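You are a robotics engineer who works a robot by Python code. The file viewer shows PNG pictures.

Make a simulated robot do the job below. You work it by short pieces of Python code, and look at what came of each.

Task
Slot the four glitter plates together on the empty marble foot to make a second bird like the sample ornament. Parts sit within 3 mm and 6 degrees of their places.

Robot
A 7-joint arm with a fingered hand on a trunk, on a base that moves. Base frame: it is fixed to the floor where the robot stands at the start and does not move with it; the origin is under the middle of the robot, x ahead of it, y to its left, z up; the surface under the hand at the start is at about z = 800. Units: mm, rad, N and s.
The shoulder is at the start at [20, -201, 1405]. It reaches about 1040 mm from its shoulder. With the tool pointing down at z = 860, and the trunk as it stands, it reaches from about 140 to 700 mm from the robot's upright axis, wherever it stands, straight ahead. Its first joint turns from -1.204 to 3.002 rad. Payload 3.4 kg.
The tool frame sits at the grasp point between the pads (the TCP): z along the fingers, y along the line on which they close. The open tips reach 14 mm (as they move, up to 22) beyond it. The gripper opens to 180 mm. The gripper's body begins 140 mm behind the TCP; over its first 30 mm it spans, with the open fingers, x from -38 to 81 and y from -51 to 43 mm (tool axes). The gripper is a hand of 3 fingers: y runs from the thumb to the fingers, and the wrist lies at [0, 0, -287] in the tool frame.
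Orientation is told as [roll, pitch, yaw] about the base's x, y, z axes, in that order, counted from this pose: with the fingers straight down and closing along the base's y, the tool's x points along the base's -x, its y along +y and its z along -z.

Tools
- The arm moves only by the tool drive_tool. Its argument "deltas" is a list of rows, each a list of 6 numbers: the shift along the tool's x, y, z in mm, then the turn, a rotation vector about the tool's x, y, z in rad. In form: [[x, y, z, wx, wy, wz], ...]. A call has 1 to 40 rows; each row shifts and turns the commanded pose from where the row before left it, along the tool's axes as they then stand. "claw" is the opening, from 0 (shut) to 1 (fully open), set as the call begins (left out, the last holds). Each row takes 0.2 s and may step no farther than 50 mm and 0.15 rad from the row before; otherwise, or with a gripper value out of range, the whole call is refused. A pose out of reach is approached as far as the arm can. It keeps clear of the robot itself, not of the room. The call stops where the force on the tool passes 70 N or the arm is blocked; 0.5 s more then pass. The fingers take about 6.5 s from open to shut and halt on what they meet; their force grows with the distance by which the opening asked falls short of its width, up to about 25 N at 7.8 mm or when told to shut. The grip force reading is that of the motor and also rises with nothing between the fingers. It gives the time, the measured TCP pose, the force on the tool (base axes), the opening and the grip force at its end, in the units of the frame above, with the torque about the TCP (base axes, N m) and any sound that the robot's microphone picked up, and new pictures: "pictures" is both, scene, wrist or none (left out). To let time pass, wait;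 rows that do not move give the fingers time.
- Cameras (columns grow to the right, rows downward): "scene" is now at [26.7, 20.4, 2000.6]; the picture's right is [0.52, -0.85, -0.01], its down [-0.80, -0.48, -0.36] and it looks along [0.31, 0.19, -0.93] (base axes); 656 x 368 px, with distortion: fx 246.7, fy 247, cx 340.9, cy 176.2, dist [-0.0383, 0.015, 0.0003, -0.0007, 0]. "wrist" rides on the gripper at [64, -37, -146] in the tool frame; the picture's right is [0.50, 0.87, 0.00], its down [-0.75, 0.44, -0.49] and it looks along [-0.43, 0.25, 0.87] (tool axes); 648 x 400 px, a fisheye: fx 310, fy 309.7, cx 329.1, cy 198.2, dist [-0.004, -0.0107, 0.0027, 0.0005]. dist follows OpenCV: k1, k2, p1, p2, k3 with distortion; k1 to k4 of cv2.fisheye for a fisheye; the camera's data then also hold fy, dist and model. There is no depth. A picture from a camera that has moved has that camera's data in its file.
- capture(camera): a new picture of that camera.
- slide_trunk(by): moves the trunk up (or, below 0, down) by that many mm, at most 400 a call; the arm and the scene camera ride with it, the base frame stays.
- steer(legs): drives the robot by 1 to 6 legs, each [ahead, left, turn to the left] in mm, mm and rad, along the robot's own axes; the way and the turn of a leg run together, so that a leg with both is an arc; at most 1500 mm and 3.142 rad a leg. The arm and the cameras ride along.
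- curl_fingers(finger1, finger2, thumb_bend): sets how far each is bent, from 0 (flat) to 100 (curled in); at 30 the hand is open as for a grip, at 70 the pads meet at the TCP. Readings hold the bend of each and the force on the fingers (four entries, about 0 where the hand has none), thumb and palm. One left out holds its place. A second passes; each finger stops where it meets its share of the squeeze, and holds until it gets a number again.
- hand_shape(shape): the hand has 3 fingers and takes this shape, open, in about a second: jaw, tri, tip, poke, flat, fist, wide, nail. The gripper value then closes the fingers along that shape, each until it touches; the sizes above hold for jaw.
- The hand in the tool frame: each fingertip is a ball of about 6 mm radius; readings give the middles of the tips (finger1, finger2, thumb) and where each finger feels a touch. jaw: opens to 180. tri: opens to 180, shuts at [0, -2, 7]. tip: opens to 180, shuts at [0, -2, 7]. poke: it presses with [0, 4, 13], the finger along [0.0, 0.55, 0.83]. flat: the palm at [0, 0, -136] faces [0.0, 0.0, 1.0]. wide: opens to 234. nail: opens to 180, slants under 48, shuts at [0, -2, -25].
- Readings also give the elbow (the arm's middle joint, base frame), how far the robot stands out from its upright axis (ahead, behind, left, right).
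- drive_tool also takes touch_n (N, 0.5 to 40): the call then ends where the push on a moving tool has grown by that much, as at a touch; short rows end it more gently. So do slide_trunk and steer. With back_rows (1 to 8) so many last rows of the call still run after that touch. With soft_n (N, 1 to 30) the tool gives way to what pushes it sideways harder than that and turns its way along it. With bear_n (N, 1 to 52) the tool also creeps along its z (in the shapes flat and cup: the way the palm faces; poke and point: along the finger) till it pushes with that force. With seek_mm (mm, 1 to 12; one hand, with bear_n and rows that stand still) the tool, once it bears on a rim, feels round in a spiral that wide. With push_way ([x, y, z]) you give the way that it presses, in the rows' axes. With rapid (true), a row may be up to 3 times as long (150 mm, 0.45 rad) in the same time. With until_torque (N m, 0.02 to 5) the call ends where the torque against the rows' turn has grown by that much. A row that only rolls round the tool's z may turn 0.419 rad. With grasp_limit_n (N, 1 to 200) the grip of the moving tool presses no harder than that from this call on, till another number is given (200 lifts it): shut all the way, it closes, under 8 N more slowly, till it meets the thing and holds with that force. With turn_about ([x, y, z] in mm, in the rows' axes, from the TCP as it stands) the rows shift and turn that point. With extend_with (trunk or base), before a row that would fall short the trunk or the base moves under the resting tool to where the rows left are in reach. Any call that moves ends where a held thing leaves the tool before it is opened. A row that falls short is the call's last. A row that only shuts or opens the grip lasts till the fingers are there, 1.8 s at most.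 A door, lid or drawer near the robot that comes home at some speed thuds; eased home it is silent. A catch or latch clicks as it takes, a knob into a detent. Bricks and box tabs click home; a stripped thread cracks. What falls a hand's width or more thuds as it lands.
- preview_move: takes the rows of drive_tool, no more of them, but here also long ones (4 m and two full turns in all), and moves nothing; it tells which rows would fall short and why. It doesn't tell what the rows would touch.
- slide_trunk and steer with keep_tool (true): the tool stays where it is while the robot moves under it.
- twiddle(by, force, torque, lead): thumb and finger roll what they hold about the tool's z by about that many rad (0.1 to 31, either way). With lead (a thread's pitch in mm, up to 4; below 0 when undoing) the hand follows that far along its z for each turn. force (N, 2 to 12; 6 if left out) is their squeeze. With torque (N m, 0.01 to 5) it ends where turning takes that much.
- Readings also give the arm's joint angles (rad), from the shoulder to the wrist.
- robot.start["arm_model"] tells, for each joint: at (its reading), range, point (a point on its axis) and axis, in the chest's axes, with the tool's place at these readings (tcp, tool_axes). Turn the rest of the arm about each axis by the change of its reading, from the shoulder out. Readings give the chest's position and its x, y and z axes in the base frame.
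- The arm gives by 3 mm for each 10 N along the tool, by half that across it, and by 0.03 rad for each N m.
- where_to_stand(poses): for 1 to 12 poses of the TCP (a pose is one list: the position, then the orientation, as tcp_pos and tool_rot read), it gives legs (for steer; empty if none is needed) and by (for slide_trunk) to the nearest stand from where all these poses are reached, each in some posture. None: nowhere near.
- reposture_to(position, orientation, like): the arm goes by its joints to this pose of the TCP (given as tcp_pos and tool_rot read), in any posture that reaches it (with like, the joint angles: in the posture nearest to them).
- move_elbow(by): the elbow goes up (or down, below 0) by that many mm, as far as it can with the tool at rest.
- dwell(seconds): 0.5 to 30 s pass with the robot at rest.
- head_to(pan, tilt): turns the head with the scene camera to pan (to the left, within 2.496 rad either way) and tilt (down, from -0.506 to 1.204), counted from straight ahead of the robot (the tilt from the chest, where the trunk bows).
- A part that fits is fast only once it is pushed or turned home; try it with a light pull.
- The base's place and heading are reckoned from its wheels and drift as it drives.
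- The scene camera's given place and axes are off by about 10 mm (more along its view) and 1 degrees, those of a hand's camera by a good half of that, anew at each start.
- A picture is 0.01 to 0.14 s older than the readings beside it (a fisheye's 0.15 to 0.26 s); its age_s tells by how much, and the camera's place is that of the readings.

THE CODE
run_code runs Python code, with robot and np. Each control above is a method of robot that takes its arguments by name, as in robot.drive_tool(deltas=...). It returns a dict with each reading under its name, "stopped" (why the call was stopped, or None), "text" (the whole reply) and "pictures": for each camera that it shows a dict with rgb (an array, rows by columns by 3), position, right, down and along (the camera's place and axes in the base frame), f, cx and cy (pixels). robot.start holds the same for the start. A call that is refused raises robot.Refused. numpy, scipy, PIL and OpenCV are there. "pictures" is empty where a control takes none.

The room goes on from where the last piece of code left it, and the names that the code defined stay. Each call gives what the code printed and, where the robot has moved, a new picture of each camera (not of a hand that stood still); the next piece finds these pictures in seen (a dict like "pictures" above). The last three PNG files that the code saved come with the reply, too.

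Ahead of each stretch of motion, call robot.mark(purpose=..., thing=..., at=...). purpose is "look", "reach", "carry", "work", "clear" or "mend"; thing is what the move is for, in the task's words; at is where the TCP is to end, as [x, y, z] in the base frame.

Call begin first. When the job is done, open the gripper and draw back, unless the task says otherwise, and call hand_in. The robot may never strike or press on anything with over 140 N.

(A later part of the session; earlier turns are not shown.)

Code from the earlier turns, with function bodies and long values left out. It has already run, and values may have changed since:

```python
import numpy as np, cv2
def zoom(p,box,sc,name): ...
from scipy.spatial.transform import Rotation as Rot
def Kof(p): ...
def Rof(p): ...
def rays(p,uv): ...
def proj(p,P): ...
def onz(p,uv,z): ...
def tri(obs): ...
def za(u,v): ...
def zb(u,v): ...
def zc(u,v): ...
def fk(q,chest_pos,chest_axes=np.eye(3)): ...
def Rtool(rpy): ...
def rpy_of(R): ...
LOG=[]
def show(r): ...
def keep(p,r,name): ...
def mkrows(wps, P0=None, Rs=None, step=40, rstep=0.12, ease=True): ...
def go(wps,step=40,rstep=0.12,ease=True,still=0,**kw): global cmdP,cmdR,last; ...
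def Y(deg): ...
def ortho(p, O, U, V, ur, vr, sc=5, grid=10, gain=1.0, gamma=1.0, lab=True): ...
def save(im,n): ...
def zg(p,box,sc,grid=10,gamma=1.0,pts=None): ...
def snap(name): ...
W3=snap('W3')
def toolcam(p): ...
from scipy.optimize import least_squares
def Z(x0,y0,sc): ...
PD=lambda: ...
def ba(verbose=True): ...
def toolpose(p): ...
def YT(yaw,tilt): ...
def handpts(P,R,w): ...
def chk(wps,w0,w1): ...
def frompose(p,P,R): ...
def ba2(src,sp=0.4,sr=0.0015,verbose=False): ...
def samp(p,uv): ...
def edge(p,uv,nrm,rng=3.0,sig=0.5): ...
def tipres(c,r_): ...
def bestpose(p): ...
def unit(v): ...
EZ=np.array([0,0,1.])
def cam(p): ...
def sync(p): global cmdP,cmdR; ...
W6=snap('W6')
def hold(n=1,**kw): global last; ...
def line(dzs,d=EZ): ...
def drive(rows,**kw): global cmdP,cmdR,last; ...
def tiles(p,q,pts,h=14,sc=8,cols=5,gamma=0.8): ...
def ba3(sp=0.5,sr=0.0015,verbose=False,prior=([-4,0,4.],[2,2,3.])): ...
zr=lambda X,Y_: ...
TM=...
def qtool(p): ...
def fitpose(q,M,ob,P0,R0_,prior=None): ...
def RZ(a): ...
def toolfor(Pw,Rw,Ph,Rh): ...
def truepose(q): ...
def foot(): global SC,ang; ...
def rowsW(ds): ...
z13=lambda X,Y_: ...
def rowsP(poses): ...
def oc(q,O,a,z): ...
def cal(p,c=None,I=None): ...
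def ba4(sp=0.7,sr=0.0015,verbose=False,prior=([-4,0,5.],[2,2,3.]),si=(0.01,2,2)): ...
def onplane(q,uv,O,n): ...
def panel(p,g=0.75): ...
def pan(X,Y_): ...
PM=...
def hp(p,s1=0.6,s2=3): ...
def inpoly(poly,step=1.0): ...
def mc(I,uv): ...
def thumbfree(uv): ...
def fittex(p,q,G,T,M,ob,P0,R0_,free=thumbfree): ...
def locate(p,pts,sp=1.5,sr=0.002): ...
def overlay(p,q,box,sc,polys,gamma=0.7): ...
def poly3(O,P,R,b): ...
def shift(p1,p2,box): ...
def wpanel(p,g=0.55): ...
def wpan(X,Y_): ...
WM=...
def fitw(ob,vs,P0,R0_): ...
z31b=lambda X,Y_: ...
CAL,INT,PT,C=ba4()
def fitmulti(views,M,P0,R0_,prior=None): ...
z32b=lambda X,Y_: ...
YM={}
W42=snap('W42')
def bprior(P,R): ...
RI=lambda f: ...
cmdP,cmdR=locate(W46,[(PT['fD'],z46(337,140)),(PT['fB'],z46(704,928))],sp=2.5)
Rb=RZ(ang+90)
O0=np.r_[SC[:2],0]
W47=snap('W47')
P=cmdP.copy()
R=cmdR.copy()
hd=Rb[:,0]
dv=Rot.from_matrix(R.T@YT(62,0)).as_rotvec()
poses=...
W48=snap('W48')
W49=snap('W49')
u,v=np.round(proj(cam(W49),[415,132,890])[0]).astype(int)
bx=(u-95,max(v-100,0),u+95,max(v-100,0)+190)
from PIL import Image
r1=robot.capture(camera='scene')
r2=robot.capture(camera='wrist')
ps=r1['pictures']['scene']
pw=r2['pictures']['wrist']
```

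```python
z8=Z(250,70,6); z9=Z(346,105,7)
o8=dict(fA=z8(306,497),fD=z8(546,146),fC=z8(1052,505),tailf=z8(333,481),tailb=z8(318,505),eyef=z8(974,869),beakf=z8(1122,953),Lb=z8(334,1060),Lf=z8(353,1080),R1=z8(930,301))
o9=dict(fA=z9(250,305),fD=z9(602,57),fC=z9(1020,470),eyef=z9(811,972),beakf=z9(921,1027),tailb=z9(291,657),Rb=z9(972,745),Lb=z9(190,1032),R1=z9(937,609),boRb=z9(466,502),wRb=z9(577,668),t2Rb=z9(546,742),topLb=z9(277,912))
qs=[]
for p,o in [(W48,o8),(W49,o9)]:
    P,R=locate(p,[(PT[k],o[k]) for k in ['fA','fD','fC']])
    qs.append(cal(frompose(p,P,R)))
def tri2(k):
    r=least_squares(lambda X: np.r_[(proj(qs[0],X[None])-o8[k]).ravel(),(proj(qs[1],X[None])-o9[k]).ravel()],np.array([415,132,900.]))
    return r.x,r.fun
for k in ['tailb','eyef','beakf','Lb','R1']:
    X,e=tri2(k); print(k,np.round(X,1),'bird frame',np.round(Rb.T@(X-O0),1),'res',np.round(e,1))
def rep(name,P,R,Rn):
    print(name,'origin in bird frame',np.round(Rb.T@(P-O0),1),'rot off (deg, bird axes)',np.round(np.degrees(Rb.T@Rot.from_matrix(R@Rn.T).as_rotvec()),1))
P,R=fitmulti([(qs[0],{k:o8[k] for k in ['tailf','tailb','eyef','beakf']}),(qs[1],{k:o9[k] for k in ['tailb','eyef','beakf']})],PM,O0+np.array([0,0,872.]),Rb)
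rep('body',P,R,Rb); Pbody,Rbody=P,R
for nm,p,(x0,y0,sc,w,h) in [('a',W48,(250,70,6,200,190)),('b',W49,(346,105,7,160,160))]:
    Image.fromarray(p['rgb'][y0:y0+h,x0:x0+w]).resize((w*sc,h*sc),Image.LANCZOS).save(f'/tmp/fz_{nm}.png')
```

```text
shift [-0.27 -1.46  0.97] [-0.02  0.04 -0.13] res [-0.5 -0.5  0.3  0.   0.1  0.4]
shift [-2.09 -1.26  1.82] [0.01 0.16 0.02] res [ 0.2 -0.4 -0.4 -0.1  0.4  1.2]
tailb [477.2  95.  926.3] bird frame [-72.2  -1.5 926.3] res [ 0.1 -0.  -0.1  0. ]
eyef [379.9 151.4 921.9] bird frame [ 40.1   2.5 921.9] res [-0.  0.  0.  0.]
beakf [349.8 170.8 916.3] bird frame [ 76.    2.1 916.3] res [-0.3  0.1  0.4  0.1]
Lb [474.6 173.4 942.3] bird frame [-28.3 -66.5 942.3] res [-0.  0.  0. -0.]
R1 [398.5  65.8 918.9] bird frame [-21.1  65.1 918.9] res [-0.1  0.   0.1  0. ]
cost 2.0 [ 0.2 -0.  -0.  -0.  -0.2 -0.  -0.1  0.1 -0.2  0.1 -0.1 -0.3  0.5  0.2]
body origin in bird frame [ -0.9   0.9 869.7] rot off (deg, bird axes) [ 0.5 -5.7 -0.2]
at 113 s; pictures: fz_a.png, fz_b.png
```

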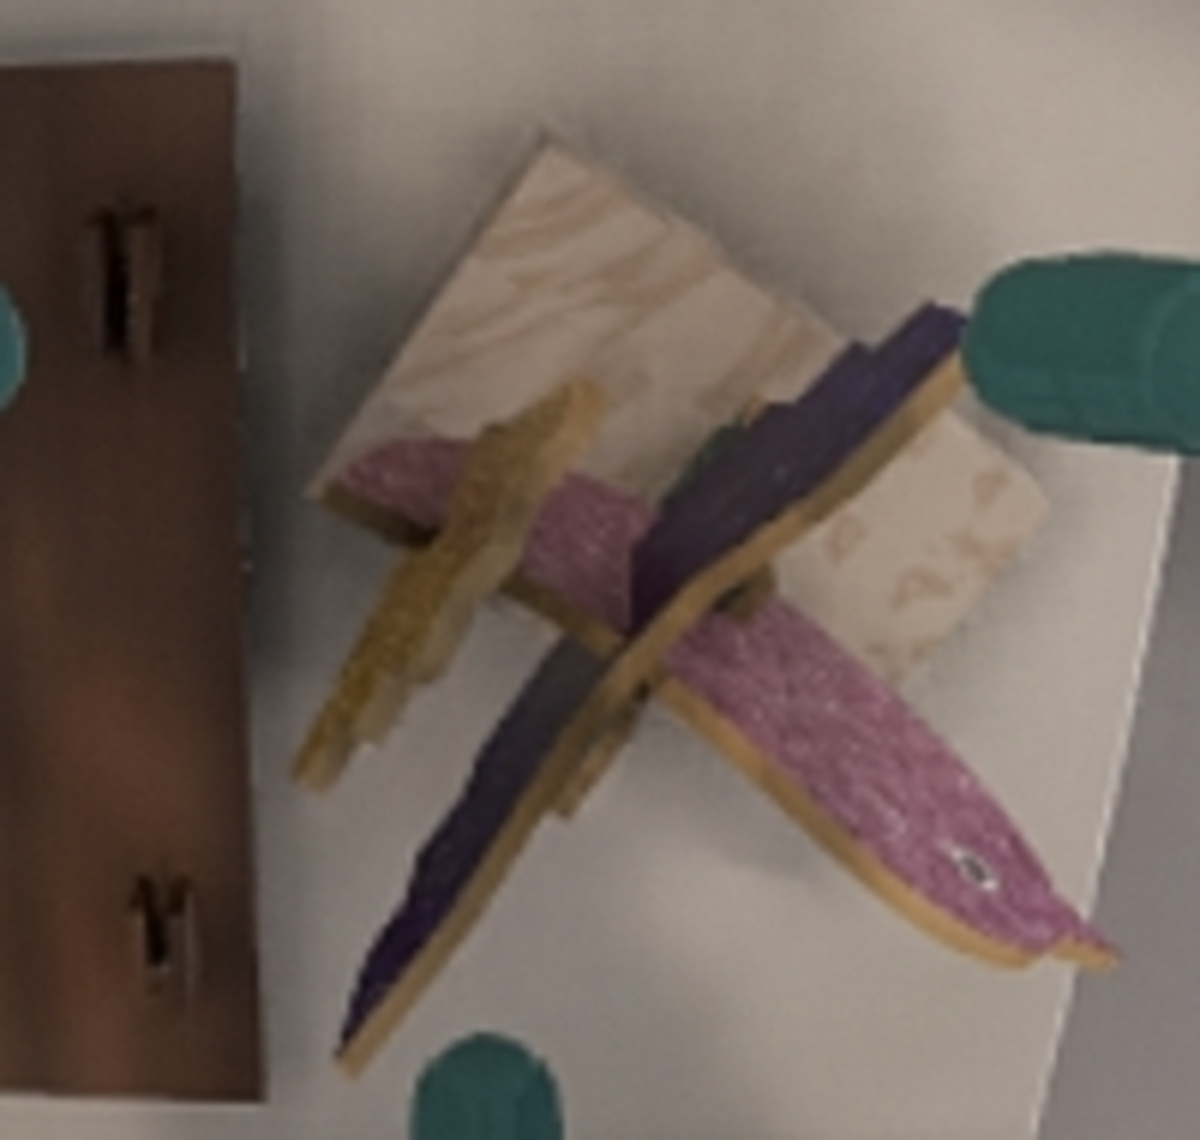

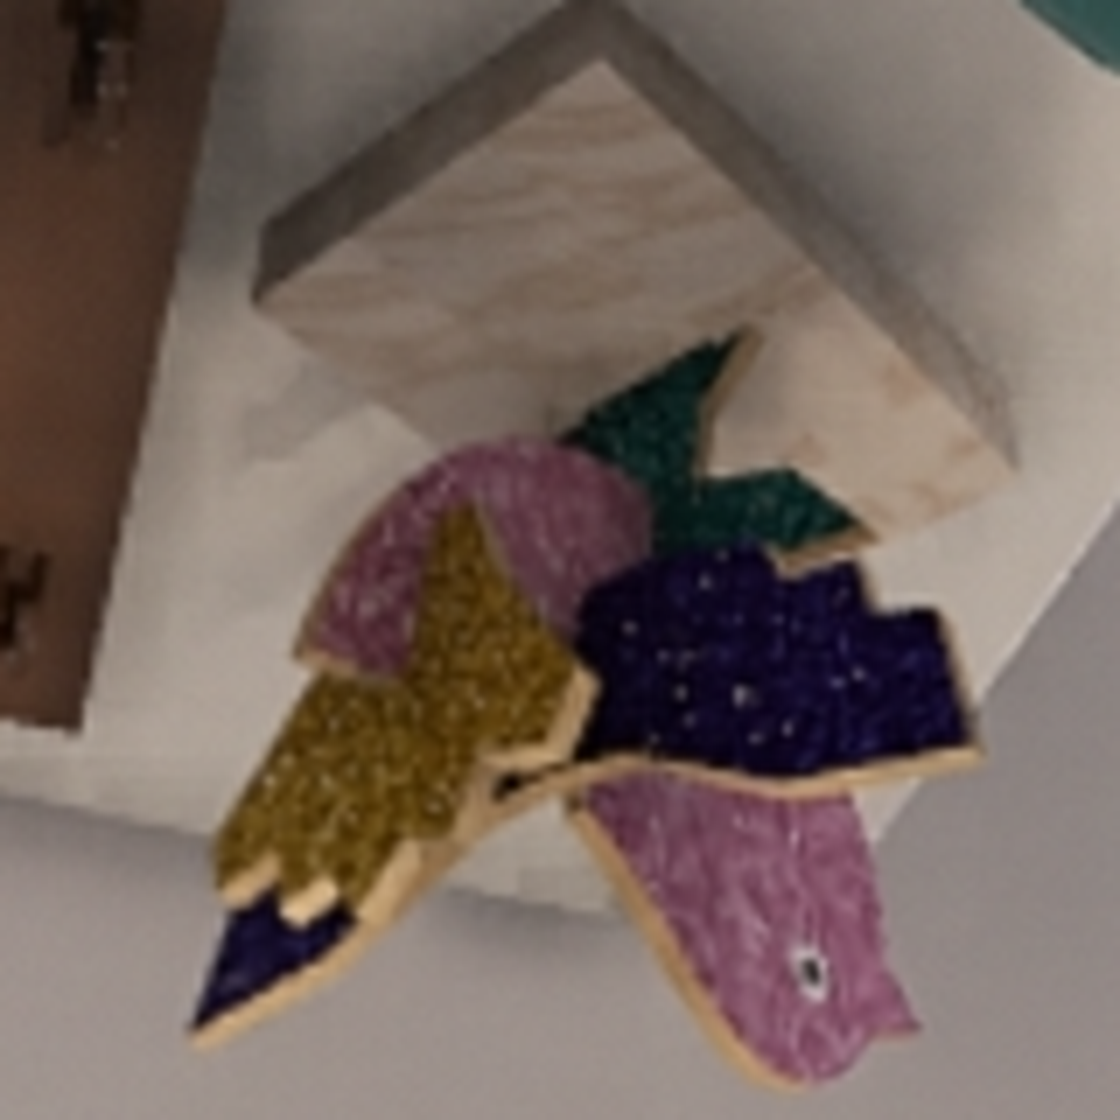

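```python
import re
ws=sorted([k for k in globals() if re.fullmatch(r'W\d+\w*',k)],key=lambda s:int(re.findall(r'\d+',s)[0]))
for k in ws:
    p=globals()[k]
    if isinstance(p,dict) and 'rgb' in p: print(k,np.round(p['position']),np.round(p['along'],2))
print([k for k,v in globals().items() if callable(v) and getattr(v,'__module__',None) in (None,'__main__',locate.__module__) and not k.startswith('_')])
from PIL import ImageDraw
ims=[(k,globals()[k]) for k in ws if isinstance(globals()[k],dict) and 'rgb' in globals()[k]]
for j,sub in enumerate([ims[:25],ims[25:50]]):
    sheet=Image.new('RGB',(5*324,5*200))
    for i,(k,p) in enumerate(sub):
        im=Image.fromarray(p['rgb']).resize((324,200),Image.LANCZOS); ImageDraw.Draw(im).text((4,4),k,fill=(255,0,0))
        sheet.paste(im,((i%5)*324,(i//5)*200))
    sheet.save(f'/tmp/sheet{j}.png')
```

```text
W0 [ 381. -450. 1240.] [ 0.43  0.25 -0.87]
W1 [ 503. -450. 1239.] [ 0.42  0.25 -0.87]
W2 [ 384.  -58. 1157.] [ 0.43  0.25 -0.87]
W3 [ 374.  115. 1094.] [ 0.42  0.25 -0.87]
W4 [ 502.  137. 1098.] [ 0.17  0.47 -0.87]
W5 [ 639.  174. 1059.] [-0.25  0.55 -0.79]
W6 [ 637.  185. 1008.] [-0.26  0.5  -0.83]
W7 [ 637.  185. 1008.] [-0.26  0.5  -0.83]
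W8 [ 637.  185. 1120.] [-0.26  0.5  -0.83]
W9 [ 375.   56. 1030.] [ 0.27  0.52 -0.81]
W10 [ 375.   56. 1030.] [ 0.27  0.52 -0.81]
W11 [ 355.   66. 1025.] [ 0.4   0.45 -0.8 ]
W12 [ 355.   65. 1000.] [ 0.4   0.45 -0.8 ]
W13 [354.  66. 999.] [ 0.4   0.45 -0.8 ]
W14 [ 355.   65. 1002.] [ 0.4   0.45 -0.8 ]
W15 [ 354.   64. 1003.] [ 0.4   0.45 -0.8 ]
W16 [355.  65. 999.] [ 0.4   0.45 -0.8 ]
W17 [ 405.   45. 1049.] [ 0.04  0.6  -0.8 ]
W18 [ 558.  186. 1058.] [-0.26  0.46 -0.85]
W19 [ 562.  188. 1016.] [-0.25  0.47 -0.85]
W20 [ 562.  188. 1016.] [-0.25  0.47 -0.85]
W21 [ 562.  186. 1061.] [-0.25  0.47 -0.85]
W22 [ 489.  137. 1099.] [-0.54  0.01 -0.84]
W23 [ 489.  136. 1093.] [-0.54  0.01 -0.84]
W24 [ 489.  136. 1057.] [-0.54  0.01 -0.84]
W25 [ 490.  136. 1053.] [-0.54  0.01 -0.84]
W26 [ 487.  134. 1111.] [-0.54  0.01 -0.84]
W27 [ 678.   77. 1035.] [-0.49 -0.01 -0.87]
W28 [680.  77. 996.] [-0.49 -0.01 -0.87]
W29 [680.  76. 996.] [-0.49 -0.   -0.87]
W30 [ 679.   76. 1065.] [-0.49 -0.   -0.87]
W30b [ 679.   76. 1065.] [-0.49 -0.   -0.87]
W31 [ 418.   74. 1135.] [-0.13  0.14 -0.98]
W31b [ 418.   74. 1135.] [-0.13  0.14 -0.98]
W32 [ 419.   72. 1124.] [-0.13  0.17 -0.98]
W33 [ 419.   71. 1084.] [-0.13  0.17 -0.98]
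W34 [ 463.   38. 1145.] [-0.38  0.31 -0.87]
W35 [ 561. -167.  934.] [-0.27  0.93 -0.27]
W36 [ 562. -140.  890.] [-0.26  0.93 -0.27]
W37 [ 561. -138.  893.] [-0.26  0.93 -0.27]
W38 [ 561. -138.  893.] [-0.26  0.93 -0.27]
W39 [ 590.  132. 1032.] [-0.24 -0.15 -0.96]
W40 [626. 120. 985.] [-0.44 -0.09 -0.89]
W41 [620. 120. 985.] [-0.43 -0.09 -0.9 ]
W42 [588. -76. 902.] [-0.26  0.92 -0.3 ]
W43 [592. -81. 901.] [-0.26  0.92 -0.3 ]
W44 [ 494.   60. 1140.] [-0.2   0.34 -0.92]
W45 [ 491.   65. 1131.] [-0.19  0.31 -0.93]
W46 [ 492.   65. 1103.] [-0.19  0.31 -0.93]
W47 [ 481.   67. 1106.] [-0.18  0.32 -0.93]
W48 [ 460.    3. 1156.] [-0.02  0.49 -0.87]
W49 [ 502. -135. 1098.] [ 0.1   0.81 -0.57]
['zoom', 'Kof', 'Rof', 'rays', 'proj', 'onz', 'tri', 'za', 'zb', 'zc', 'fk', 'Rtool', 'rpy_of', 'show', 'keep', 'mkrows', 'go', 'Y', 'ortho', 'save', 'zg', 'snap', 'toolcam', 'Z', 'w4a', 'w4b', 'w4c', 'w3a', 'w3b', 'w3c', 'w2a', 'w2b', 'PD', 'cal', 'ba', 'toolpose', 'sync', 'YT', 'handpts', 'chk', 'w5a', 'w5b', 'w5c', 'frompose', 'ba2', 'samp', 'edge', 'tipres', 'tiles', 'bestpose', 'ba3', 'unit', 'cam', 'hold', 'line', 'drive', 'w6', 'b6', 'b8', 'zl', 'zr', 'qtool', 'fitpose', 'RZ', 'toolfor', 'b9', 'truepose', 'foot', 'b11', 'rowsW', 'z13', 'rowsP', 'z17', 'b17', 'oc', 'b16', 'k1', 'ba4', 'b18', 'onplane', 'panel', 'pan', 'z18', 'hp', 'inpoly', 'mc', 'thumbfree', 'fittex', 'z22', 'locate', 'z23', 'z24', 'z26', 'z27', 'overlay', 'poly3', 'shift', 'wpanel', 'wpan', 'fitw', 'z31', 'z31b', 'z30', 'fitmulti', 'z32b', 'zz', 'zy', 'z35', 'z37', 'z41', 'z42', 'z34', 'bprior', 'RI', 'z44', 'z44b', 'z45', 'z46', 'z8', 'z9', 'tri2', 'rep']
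at 113 s; pictures: sheet0.png, sheet1.png
```

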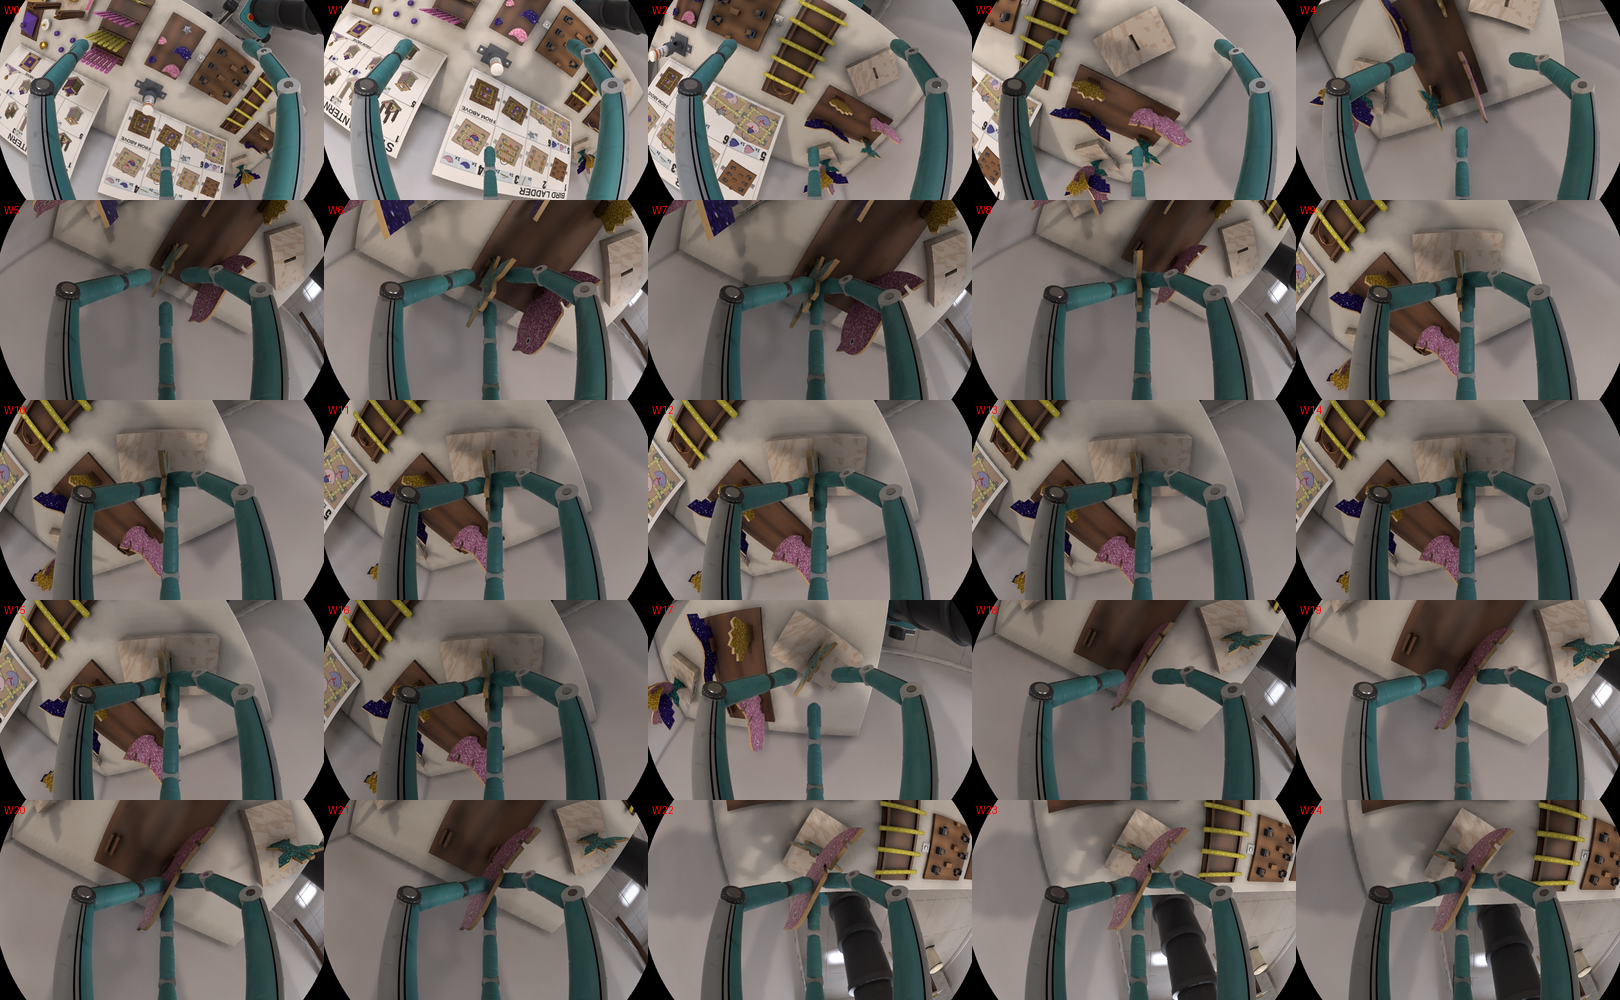

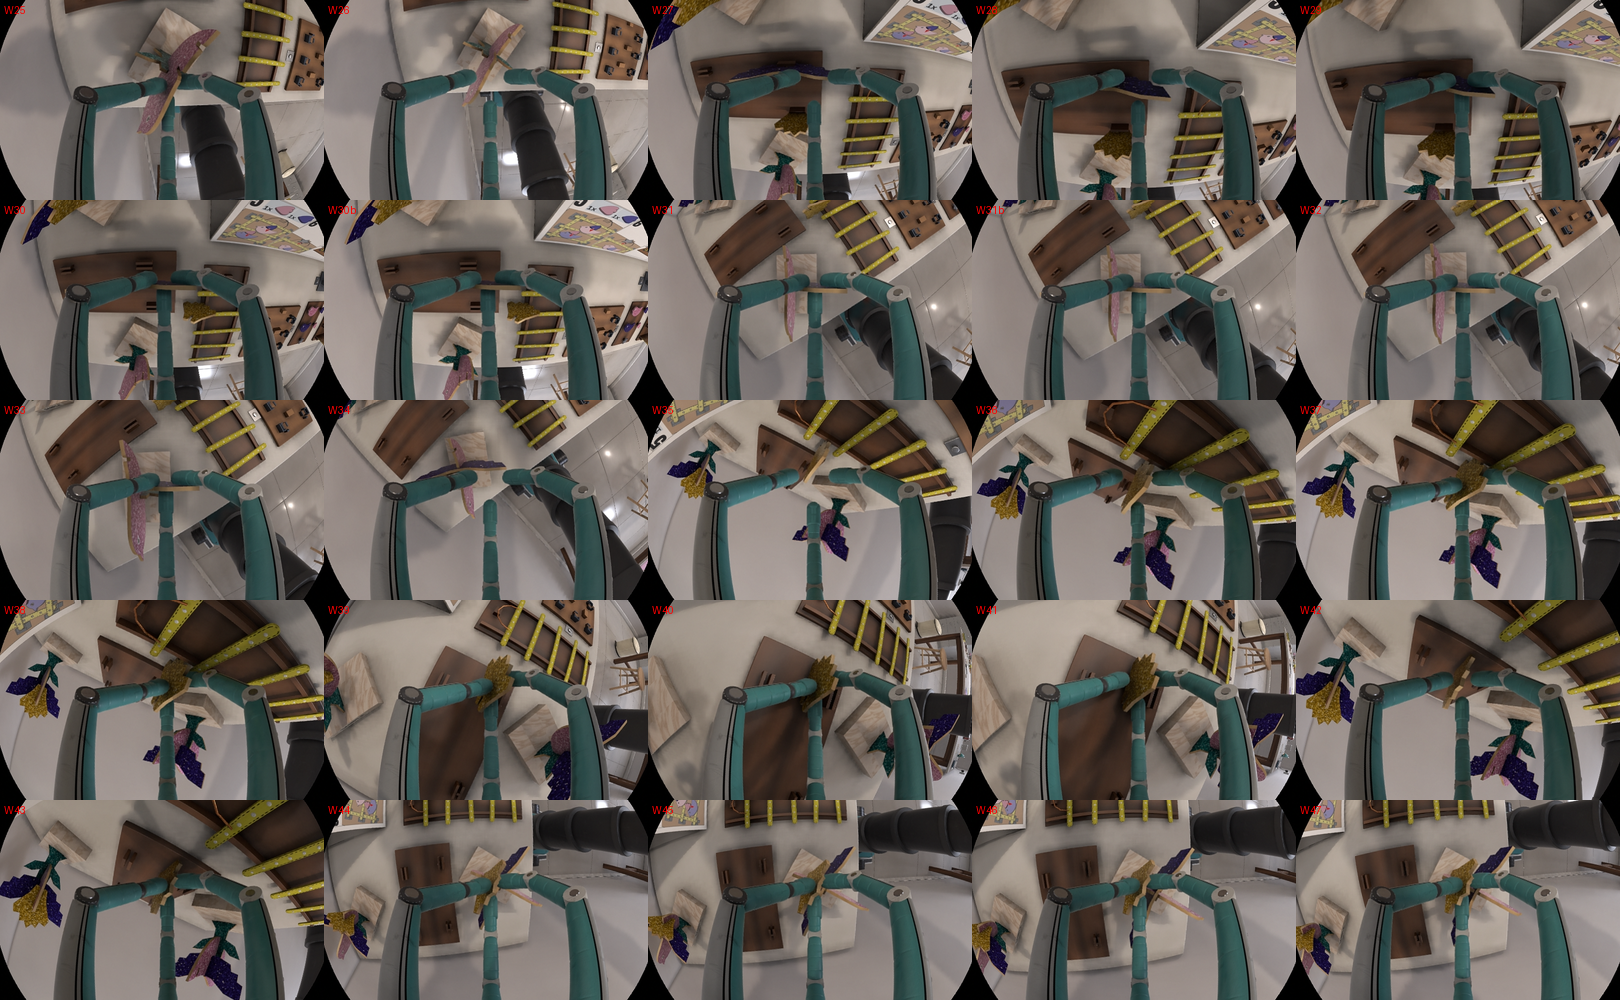

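```python
acc=[robot.capture(camera='wrist')['pictures']['wrist'] for _ in range(10)]
W50=dict(W49); W50['rgb']=np.mean([a['rgb'].astype(float) for a in acc],0).round().astype(np.uint8)
print('diff to W49',np.abs(W50['rgb'][105:265,346:506].astype(float)-W49['rgb'][105:265,346:506]).mean(), acc[0]['position']-W49['position'])
def big(p,x0,y0,w,h,sc,name,g=0.75):
    a=(255*(p['rgb'][y0:y0+h,x0:x0+w]/255.)**g).astype(np.uint8)
    im=Image.fromarray(a).resize((w*sc,h*sc),Image.BICUBIC); im.save(f'/tmp/{name}.png'); return im
big(W50,366,135,130,130,9,'z50')
big(W48,290,110,160,160,7,'z48')
```

```text
diff to W49 3.2637109375 [0. 0. 0.]
at 113 s; pictures: z50.png, z48.png
```

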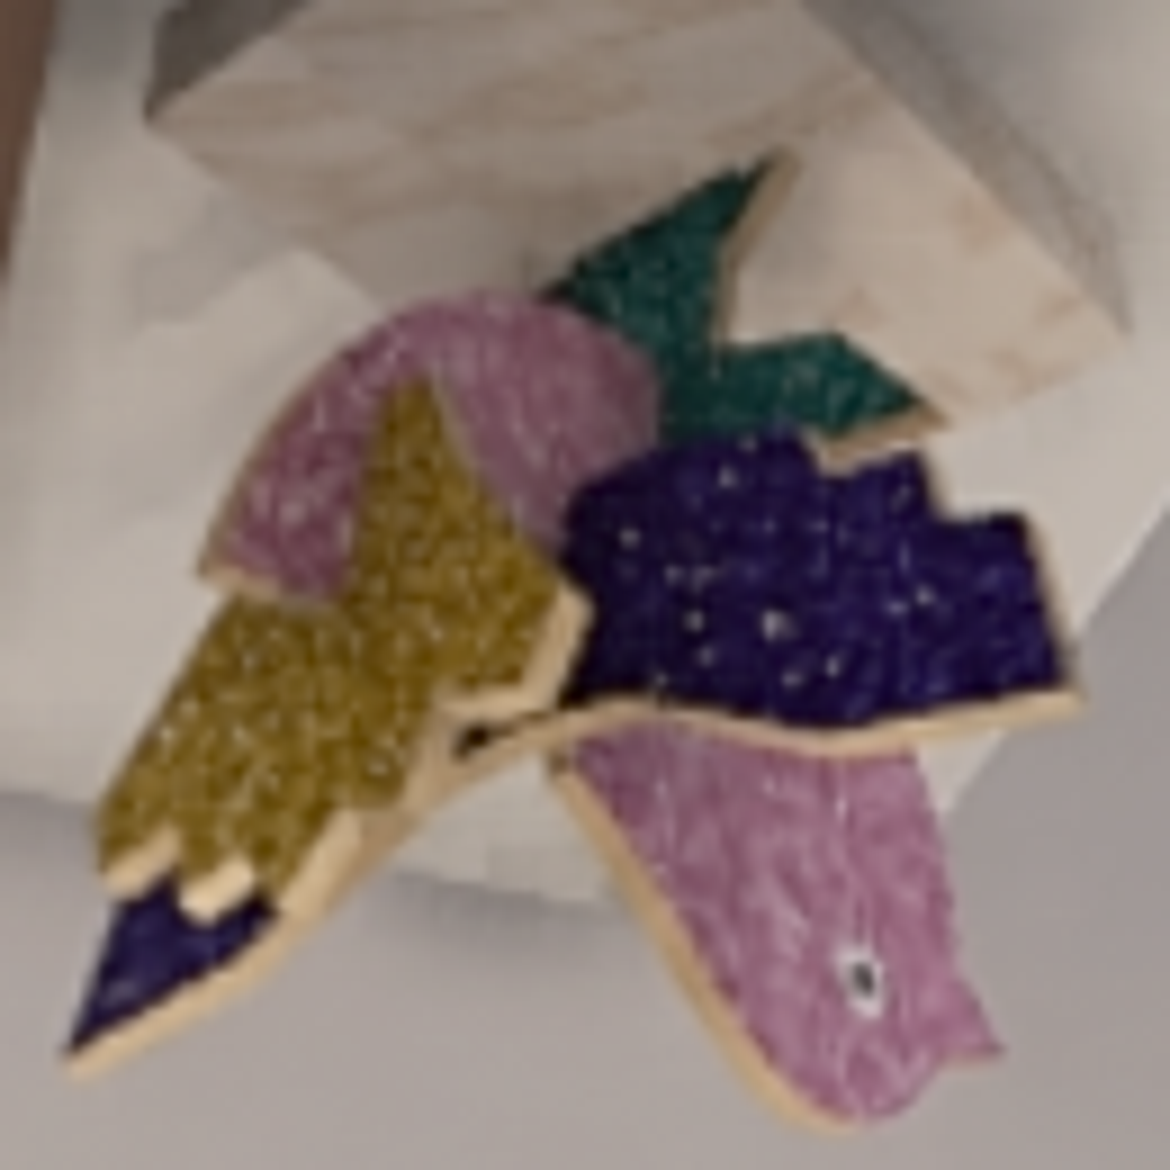

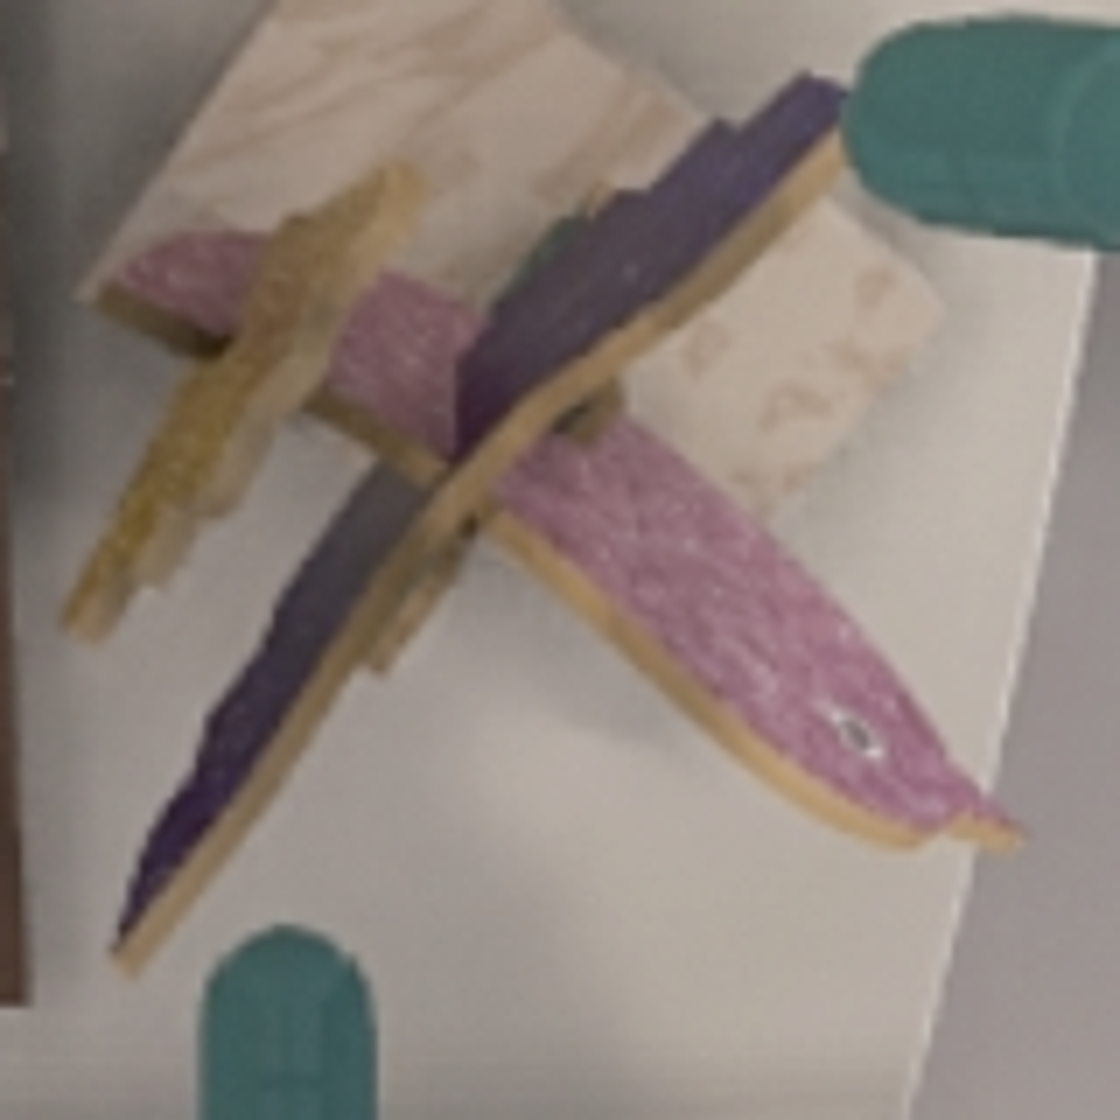

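```python
za_=Z(366,135,9); zb_=Z(290,110,7)
Q=np.array([[0,1,0],[-1,0,0],[0,0,1.]]); Rw_=Rb@Q
OB={'stem':(TM,[dict(leafLf=zb_(383,675),leafRb=zb_(597,183)),dict(shRb=za_(775,152),shRf=za_(800,160),leafRb=za_(925,407),leafRf=za_(948,421))],O0+[0,0,881],Rw_),
'body':(PM,[dict(tailf=zb_(108,280),tailb=zb_(92,307),eyef=zb_(856,734),beakf=zb_(1028,830),beakb=zb_(1013,853)),dict(tailb=za_(196,572),tailf=za_(212,563),eyef=za_(862,980),beakf=za_(1005,1050))],O0+[0,0,871],Rb),
'wing':(WM,[dict(Lb=zb_(110,957),Lf=zb_(133,978),R1=zb_(805,72),R3=zb_(718,120)),dict(Rb=za_(1070,690),Rf=za_(1083,712),R1=za_(1025,513),R2=za_(940,520),R3=za_(918,452),R4=za_(820,463),Lb=za_(62,1057),Lf=za_(78,1080))],O0+Rb@[-22,0,943],Rw_),
'tail':(YM,[dict(t2Lb=zb_(62,628),t2Lf=zb_(97,643),wRb=zb_(393,160)),dict(boRb=za_(428,375),wRb=za_(563,588),wRf=za_(590,608),t2Rb=za_(522,683),n2Rb=za_(440,697),t1Rb=za_(395,803),n1Rb=za_(335,810),topRb=za_(275,905),n1Lb=za_(235,855),t1Lb=za_(178,902),n2Lb=za_(165,828),t2Lb=za_(105,875),wLb=za_(95,825))],O0+Rb@[-50,0,895],Rw_)}
FP={}
for nm,(M,obs,P0_,R0_) in OB.items():
    pr=None
    if nm=='stem': pr=lambda P,R: (P+R@[0,0,-58]-(O0+[0,0,823]))/0.5
    P,R=fitmulti([(qs[0],obs[0]),(qs[1],obs[1])],M,np.array(P0_,float),R0_,prior=pr); FP[nm]=(P,R); rep(nm,P,R,R0_)
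Pb_,Rb_=FP['body']
for nm in ['stem','wing','tail']:
    P,R=FP[nm]; print(nm,'in body frame',np.round(Rb_.T@(P-Pb_),1),np.round(np.degrees(Rot.from_matrix(Rb_.T@R@Q.T).as_rotvec()),1))
for l in LOG[-8:]: print(round(l.get('time',0),1) if 'time' in l else '',np.round(l['tcp_pos'],1),np.round(l.get('force',[0,0,0]),1),l['stopped'])
print(LOG[-1].keys())
```

```text
cost 124.4 [-0.3  1.3 19.2  0.4  0.9 -1.1  0.2 -0.  -0.3 -0.9 -0.6 -0.3  0.2 -0.   1. ]
stem origin in bird frame [ -2.8  -0.1 882.3] rot off (deg, bird axes) [-0.1 -2.6  1.2]
cost 7.1 [ 0.2  0.  -0.3  0.1 -0.2 -0.1  0.2  0.3 -0.5 -0.3 -0.4  0.3  0.8 -0.2 -0.  -0.2  0.5  0.3]
body origin in bird frame [ -1.    3.  869.8] rot off (deg, bird axes) [ 2.7 -5.7 -0.4]
cost 18.2 [-0.5  0.4  0.  -0.2 -0.3  0.2 -0.4 -0.1 -0.1 -0.   0.6  0.  -0.2 -0.  -0.1 -0.1  0.2 -0.4  0.7  2.  -0.1  0.3  0.6 -0.6]
wing origin in bird frame [-23.3   0.8 942.6] rot off (deg, bird axes) [-0.2 -3.2 -2.6]
cost 23.5 [ 0.6 -0.2 -0.1  0.4  0.7 -0.6 -0.2  0.3 -0.2 -0.2 -0.3  0.2 -0.7  0.3 -0.7  0.7  0.4 -0.1  0.4 -0.4 -0.1 -0.1  0.4 -0.3 -0.2 -0.   1.2 -0.2 -0.6  0.6 -0.6
 -0.6]
tail origin in bird frame [-51.    0.  893.3] rot off (deg, bird axes) [-1.2 -4.9 -0.6]
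stem in body frame [-0.5 -2.5 12.8] [-2.7  3.2  1.6]
wing in body frame [-14.8   1.2  74.7] [-3.   2.5 -2.2]
tail in body frame [-47.3  -2.1  28.5] [-4.   0.8 -0. ]
 [548.5  72.9 847.5] [-0.1 -0.5  0.1] None
 [555.1  66.7 844.5] [ 0.  -0.4  0.1] None
 [463.7 106.8 988.8] [ 0.2 -0.2  0.6] None
 [458.5 107.4 978.5] [ 0.  -0.1  0.5] None
 [462.  106.9 948.9] [-0.1  0.1  0.5] stopped in row 14: the force on the tool changed by as much as was asked; the commanded pose now lies on the row's line, as far along as the tool got
 [450.4 110.4 951.7] [0.6 0.4 0.5] stopped in row 7: the force on the tool changed by as much as was asked; the commanded pose now lies on the row's line, as far along as the tool got
 [ 457.3   75.3 1012.5] [0.7 0.5 0.3] None
 [521.6  -6.5 998.4] [ 0.   0.2 -0.4] None
dict_keys(['stopped', 'text', 't', 'tcp_pos', 'tool_rot', 'force', 'torque', 'grip_width', 'finger_force', 'shape', 'bend', 'finger forces', 'fingertips', 'joint angles', 'elbow', "joints allow a turn about the tool's z of", 'trunk travel left (down, up)', 'robot x, y, heading', 'stands out', 'chest position', 'chest axes', 'head pan, tilt'])
at 113 s; pictures: none, as the robot has not moved
```

```python
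for i,l in enumerate(LOG):
    print(i,round(l['t'],1),np.round(l['tcp_pos'],1),'F',np.round(l['force'],1),'w',round(l['grip_width'],1),'g',round(l['finger_force'],1),(l['stopped'] or '')[:40], 'SOUND' if re.search('sound|click|thud|heard|micro',l['text']) else '')
for i,l in enumerate(LOG):
    m=re.search('[^\n]*(sound|click|thud|heard|micro)[^\n]*',l['text'])
    if m: print(i,m.group(0)[:300])
big(W42,380,170,170,220,5,'z42'); big(W42,0,20,190,240,5,'z42s'); big(W6,370,130,190,190,6,'z6')
```

```text
0 5.4 [ 448.5  -21.3 1011.8] F [ 0.1  0.8 -0.4] w 180.2 g 0.0  
1 7.2 [437.6 150.6 948. ] F [-0.2  0.1  0.3] w 180.2 g 0.0  
2 9.3 [528.7 206.5 953.2] F [ 0.1 -0.2  0.3] w 110.3 g 0.0  
3 12.0 [602.6 256.7 924.8] F [-0.1 -0.3  0.6] w 34.6 g 0.0  
4 13.7 [599.8 260.8 868.8] F [-0.3  0.3  0.2] w 34.6 g 0.1  
5 15.6 [599.6 260.8 868.8] F [-0.9 -0.2 -0.3] w 3.2 g 24.6  
6 18.0 [599.7 260.2 982. ] F [ 0.3 -0.8 -0.2] w 3.2 g 25.0  
7 21.3 [416.2 134.7 894.6] F [ 0.3 -0.2 -0.1] w 3.6 g 24.6  
8 23.9 [418.1 134.2 888.7] F [0.5 0.9 0.2] w 3.6 g 25.0  
9 26.4 [418.3 132.4 866.1] F [-0.6  0.1  2.3] w 3.7 g 25.2  
10 27.9 [416.5 132.4 865.3] F [ 0.   0.6 10.8] w 4.1 g 24.6  
11 29.2 [417.9 132.2 867.1] F [-1.2 -0.7 -1.2] w 3.7 g 25.0  
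12 30.1 [416.5 133.  866.9] F [-0.4  0.8 -0.7] w 3.6 g 24.6  
13 33.0 [417.1 133.9 866.3] F [0.2 0.5 2.3] w 3.2 g 25.3  
14 35.2 [413.7 134.9 914.3] F [ 0.5 -0.9 -0.8] w 38.7 g 0.1  
15 37.2 [520.9 256.6 917.1] F [-0.7  1.6  0.6] w 32.7 g 0.1  
16 38.5 [522.8 257.2 874.1] F [ 0.5 -1.   0. ] w 32.7 g 0.2  
17 41.6 [524.2 255.2 918.7] F [0.8 0.3 0. ] w 2.1 g 4.3  
18 44.6 [406.9 136.8 959.8] F [ 0.7  0.3 -1. ] w 2.1 g 4.2  
19 45.7 [408.6 136.2 952.7] F [0.2 0.7 0.7] w 2.1 g 4.7  
20 49.2 [407.9 136.2 915.3] F [ 0.1  0.  -0.4] w 1.9 g 4.8 stopped in row 15: the force on the tool 
21 50.9 [408.3 134.8 911. ] F [0.2 0.3 1.4] w 1.6 g 4.4  
22 52.9 [406.  133.8 970.4] F [0.7 0.7 0.1] w 31.6 g 0.0  
23 55.1 [604.6  74.8 888.7] F [ 0.1 -0.2  0.4] w 31.6 g 0.0  
24 56.5 [607.7  74.2 850.1] F [-1.1  0.8  0.4] w 31.6 g 0.1  
25 59.8 [606.2  74.5 919. ] F [-0.4  0.5 -0.2] w 10.4 g 13.9  
26 62.8 [401.   93.6 973. ] F [-0.7  0.5 -0.3] w 7.3 g 11.9  
27 63.7 [403.2  93.9 962.3] F [-0.2 -0.1  0.5] w 7.3 g 11.9  
28 67.7 [404.5  93.5 923.6] F [ 0.3 -0.3 -0.7] w 10.5 g 6.6 stopped in row 17: the force on the tool 
29 70.7 [406.8  86.  999. ] F [-0.4 -0.2  0.1] w 29.5 g 0.2  
30 73.3 [522.1 -16.4 884. ] F [-0.5 -0.5  0.1] w 34.6 g 0.1  
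31 75.3 [522.7   8.7 840.2] F [-0.1 -1.5  3.2] w 34.2 g 0.0  
32 76.3 [524.3  12.9 844. ] F [-0.6  1.4  2.6] w 35.1 g 0.1  
33 78.3 [524.1  12.6 843.7] F [0.  0.8 0.4] w 15.4 g 0.0  
34 83.0 [553.6 100.5 876.4] F [ 0.5  0.2 -0.6] w 4.1 g 8.4  
35 85.4 [557.9  98.1 844.2] F [-0.4 -0.2  0.2] w 4.1 g 8.4  
36 87.2 [559.5  97.5 839.1] F [0.  0.5 0.4] w 3.9 g 9.2 stopped in row 6: the force on the tool  
37 89.4 [552.8  97.5 840.2] F [ 0.3  0.2 -0.5] w 20.1 g 0.0  
38 94.3 [548.5  72.9 847.5] F [-0.1 -0.5  0.1] w 20.1 g 0.1  
39 95.2 [555.1  66.7 844.5] F [ 0.  -0.4  0.1] w 20.1 g 0.1  
40 100.1 [463.7 106.8 988.8] F [ 0.2 -0.2  0.6] w 1.8 g 6.5  
41 101.2 [458.5 107.4 978.5] F [ 0.  -0.1  0.5] w 1.8 g 7.0  
42 104.5 [462.  106.9 948.9] F [-0.1  0.1  0.5] w 2.5 g 4.8 stopped in row 14: the force on the tool 
43 106.9 [450.4 110.4 951.7] F [0.6 0.4 0.5] w 2.6 g 6.7 stopped in row 7: the force on the tool  
44 111.1 [ 457.3   75.3 1012.5] F [0.7 0.5 0.3] w 90.3 g 0.1  
45 113.1 [521.6  -6.5 998.4] F [ 0.   0.2 -0.4] w 180.1 g 0.1
at 113 s; pictures: z42.png, z42s.png, z6.png
```

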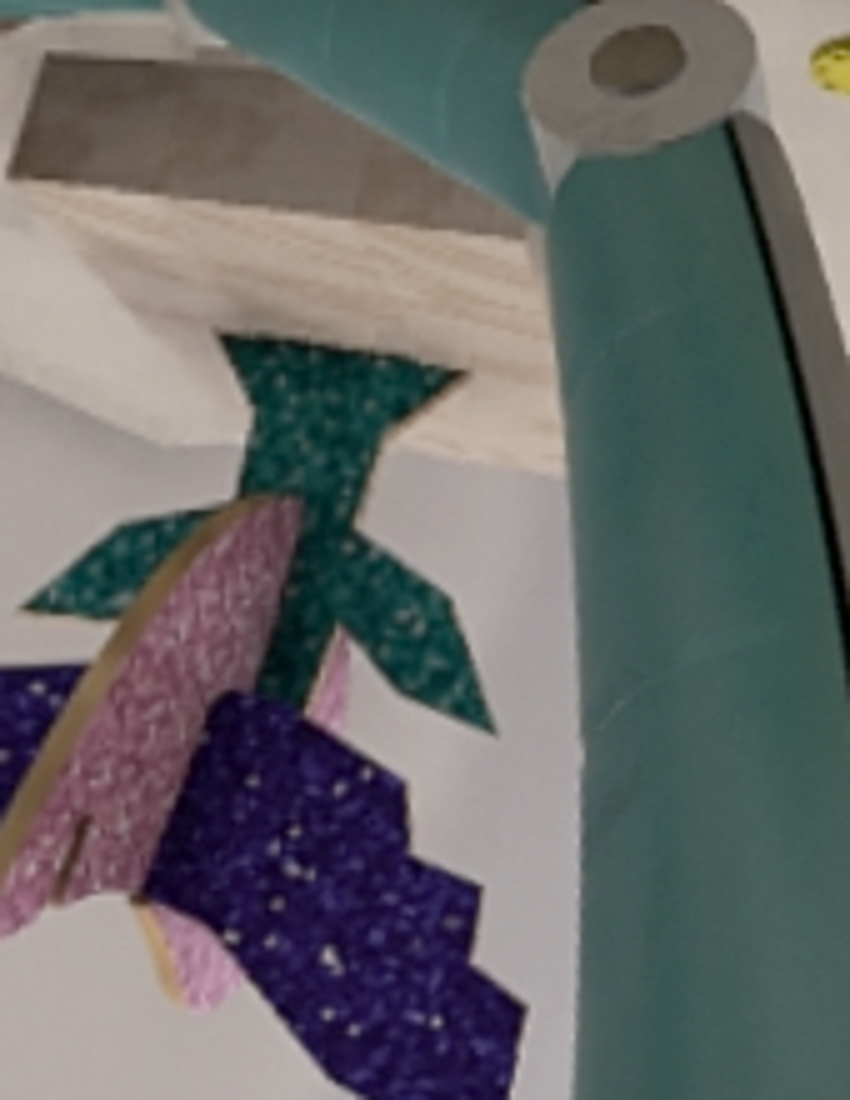

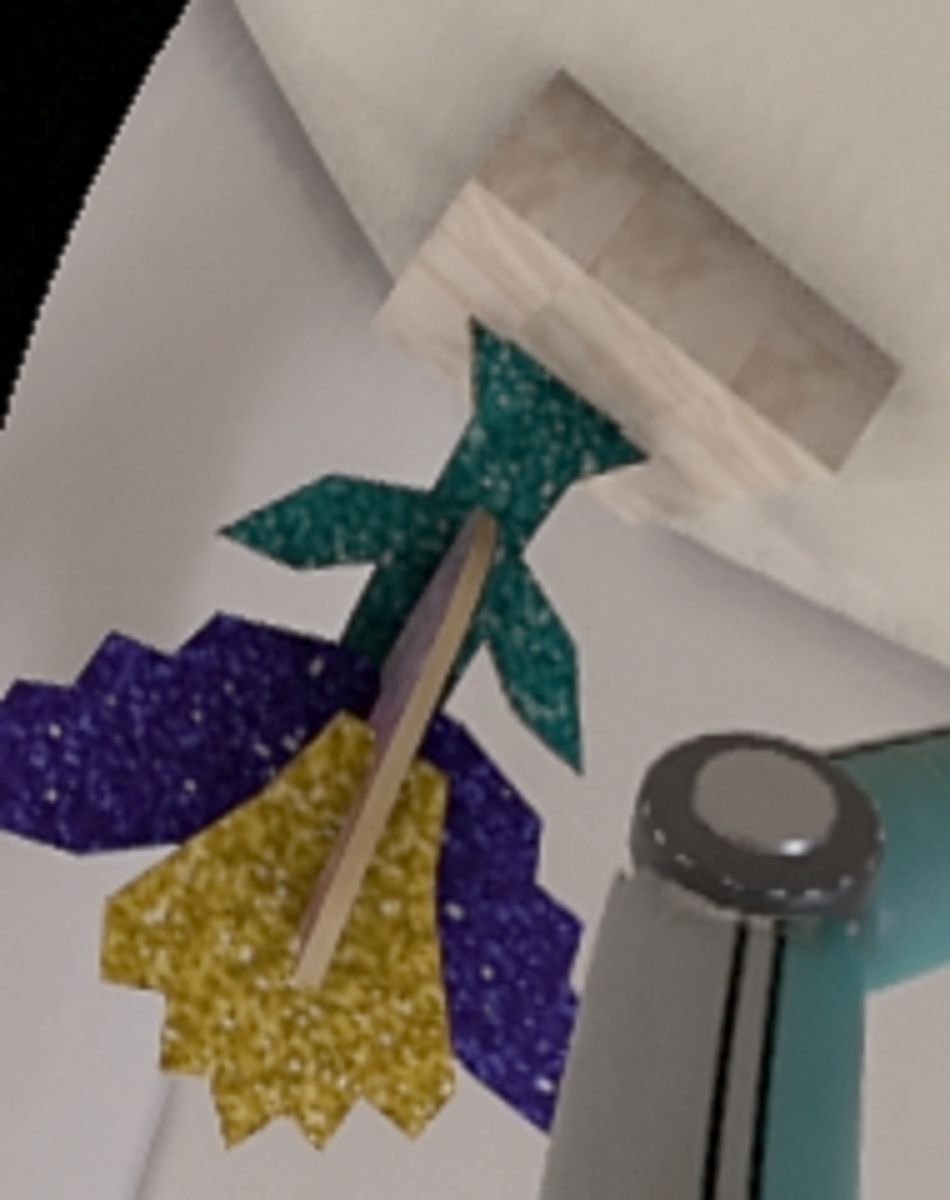

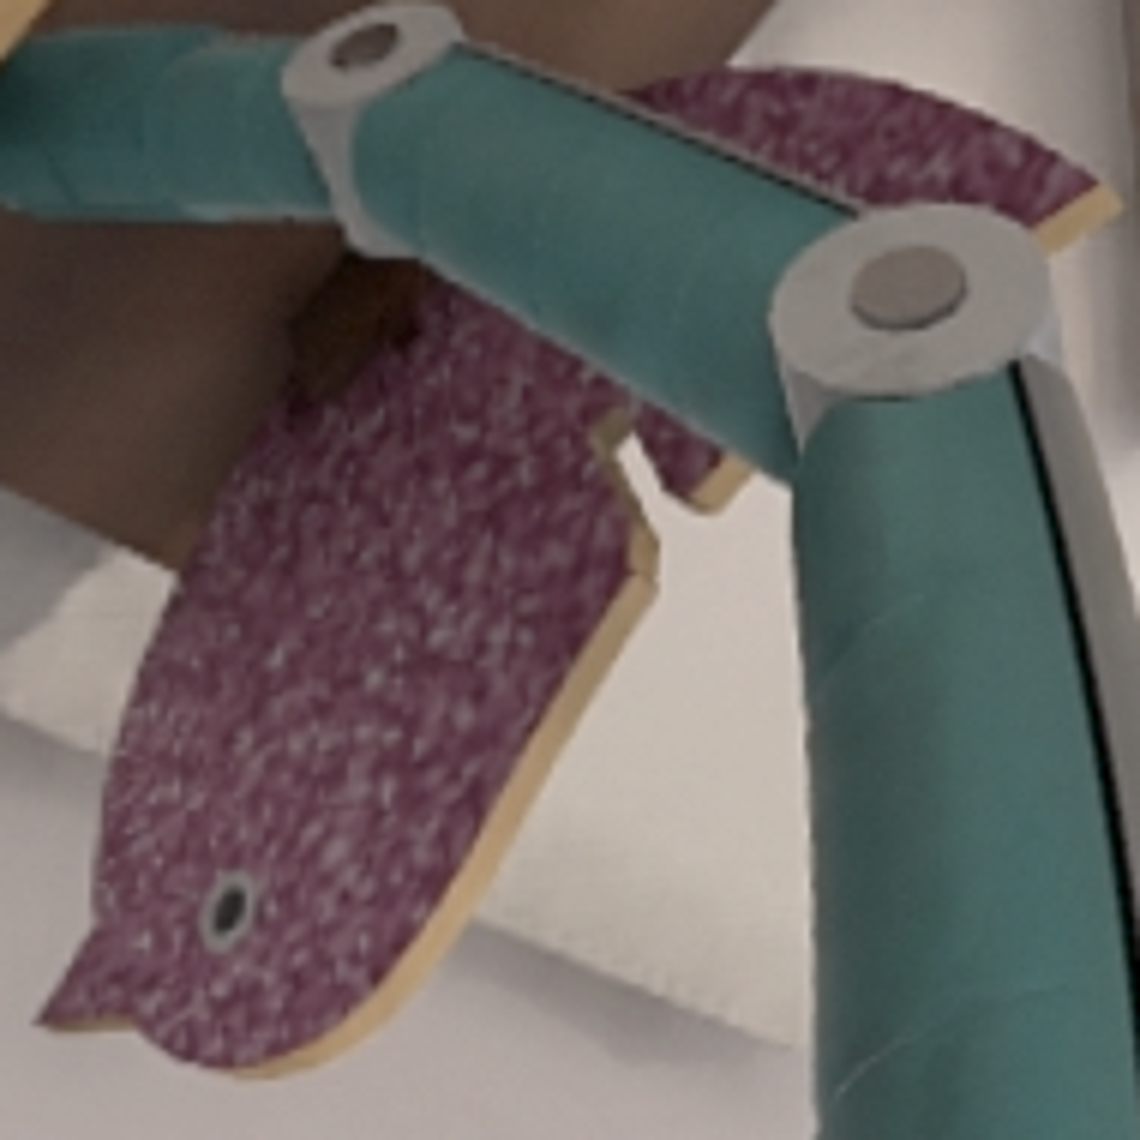

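```python
def rect(p,q,P,R,xr,zr,y,sc=5):
    xs=np.arange(xr[0],xr[1],1/sc); zs=np.arange(zr[1],zr[0],-1/sc); X,Zz=np.meshgrid(xs,zs)
    pts=np.c_[X.ravel(),np.full(X.size,y),Zz.ravel()]@R.T+P
    uv=proj(q,pts).astype(np.float32)
    return cv2.remap(p['rgb'],uv[:,0].reshape(X.shape),uv[:,1].reshape(X.shape),cv2.INTER_CUBIC),X,Zz
Rr=np.array([[0,-1,0],[1,0,0],[0,0,1.]]); Pr=np.array([521.5,248.3,827.3])
a,X_,Z_=rect(W3,cam(W3),Pr,Rr,(-80,95),(-10,80),2,6)
b,_,_=rect(W50,qs[1],*FP['body'],(-80,95),(-10,80),2,6)
Image.fromarray(np.vstack([a,b])).save('/tmp/r_body.png')
c,_,_=rect(W50,qs[1],*FP['wing'],(-80,80),(-70,10),-2,6)
Image.fromarray(c).save('/tmp/r_wing.png')
# stems in W42
zs_=Z(0,20,5); zm_=Z(380,170,5); q42=cam(W42)
Rs=Rot.from_euler('z',np.arctan2(0.801,0.598)).as_matrix()@Q
up=lambda P,R: R[:2,2]/0.03
Ps_,Rs_=fitmulti([(q42,dict(shLb=zs_(470,316),shRb=zs_(650,460),leafLb=zs_(218,533),leafRb=zs_(582,777)))],TM,np.array([740,193,882.]),Rs,prior=up)
Pm_,Rm_=fitmulti([(q42,dict(shLb=zm_(217,333),shRb=zm_(468,372),leafLb=zm_(20,608),leafRb=zm_(497,738)))],TM,O0+[0,0,882],Rw_,prior=up)
print(Ps_,Pm_)
s,_,_=rect(W42,q42,Ps_,Rs_,(-50,50),(-70,40),-2,7); m,_,_=rect(W42,q42,Pm_,Rm_,(-50,50),(-70,40),-2,7)
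Image.fromarray(np.hstack([s,m])).save('/tmp/r_stem.png')
```

```text
cost 0.6 [ 0.2  0.1  0.1 -0.1 -0.2  0.  -0.1 -0.1 -0.2 -0.1]
cost 4.0 [-0.  -0.4  0.5  0.2 -0.1  0.6 -0.3 -0.4 -0.   0.1]
[739.33 197.21 879.93] [412.68 135.44 880.06]
at 113 s; pictures: r_body.png, r_wing.png, r_stem.png
```

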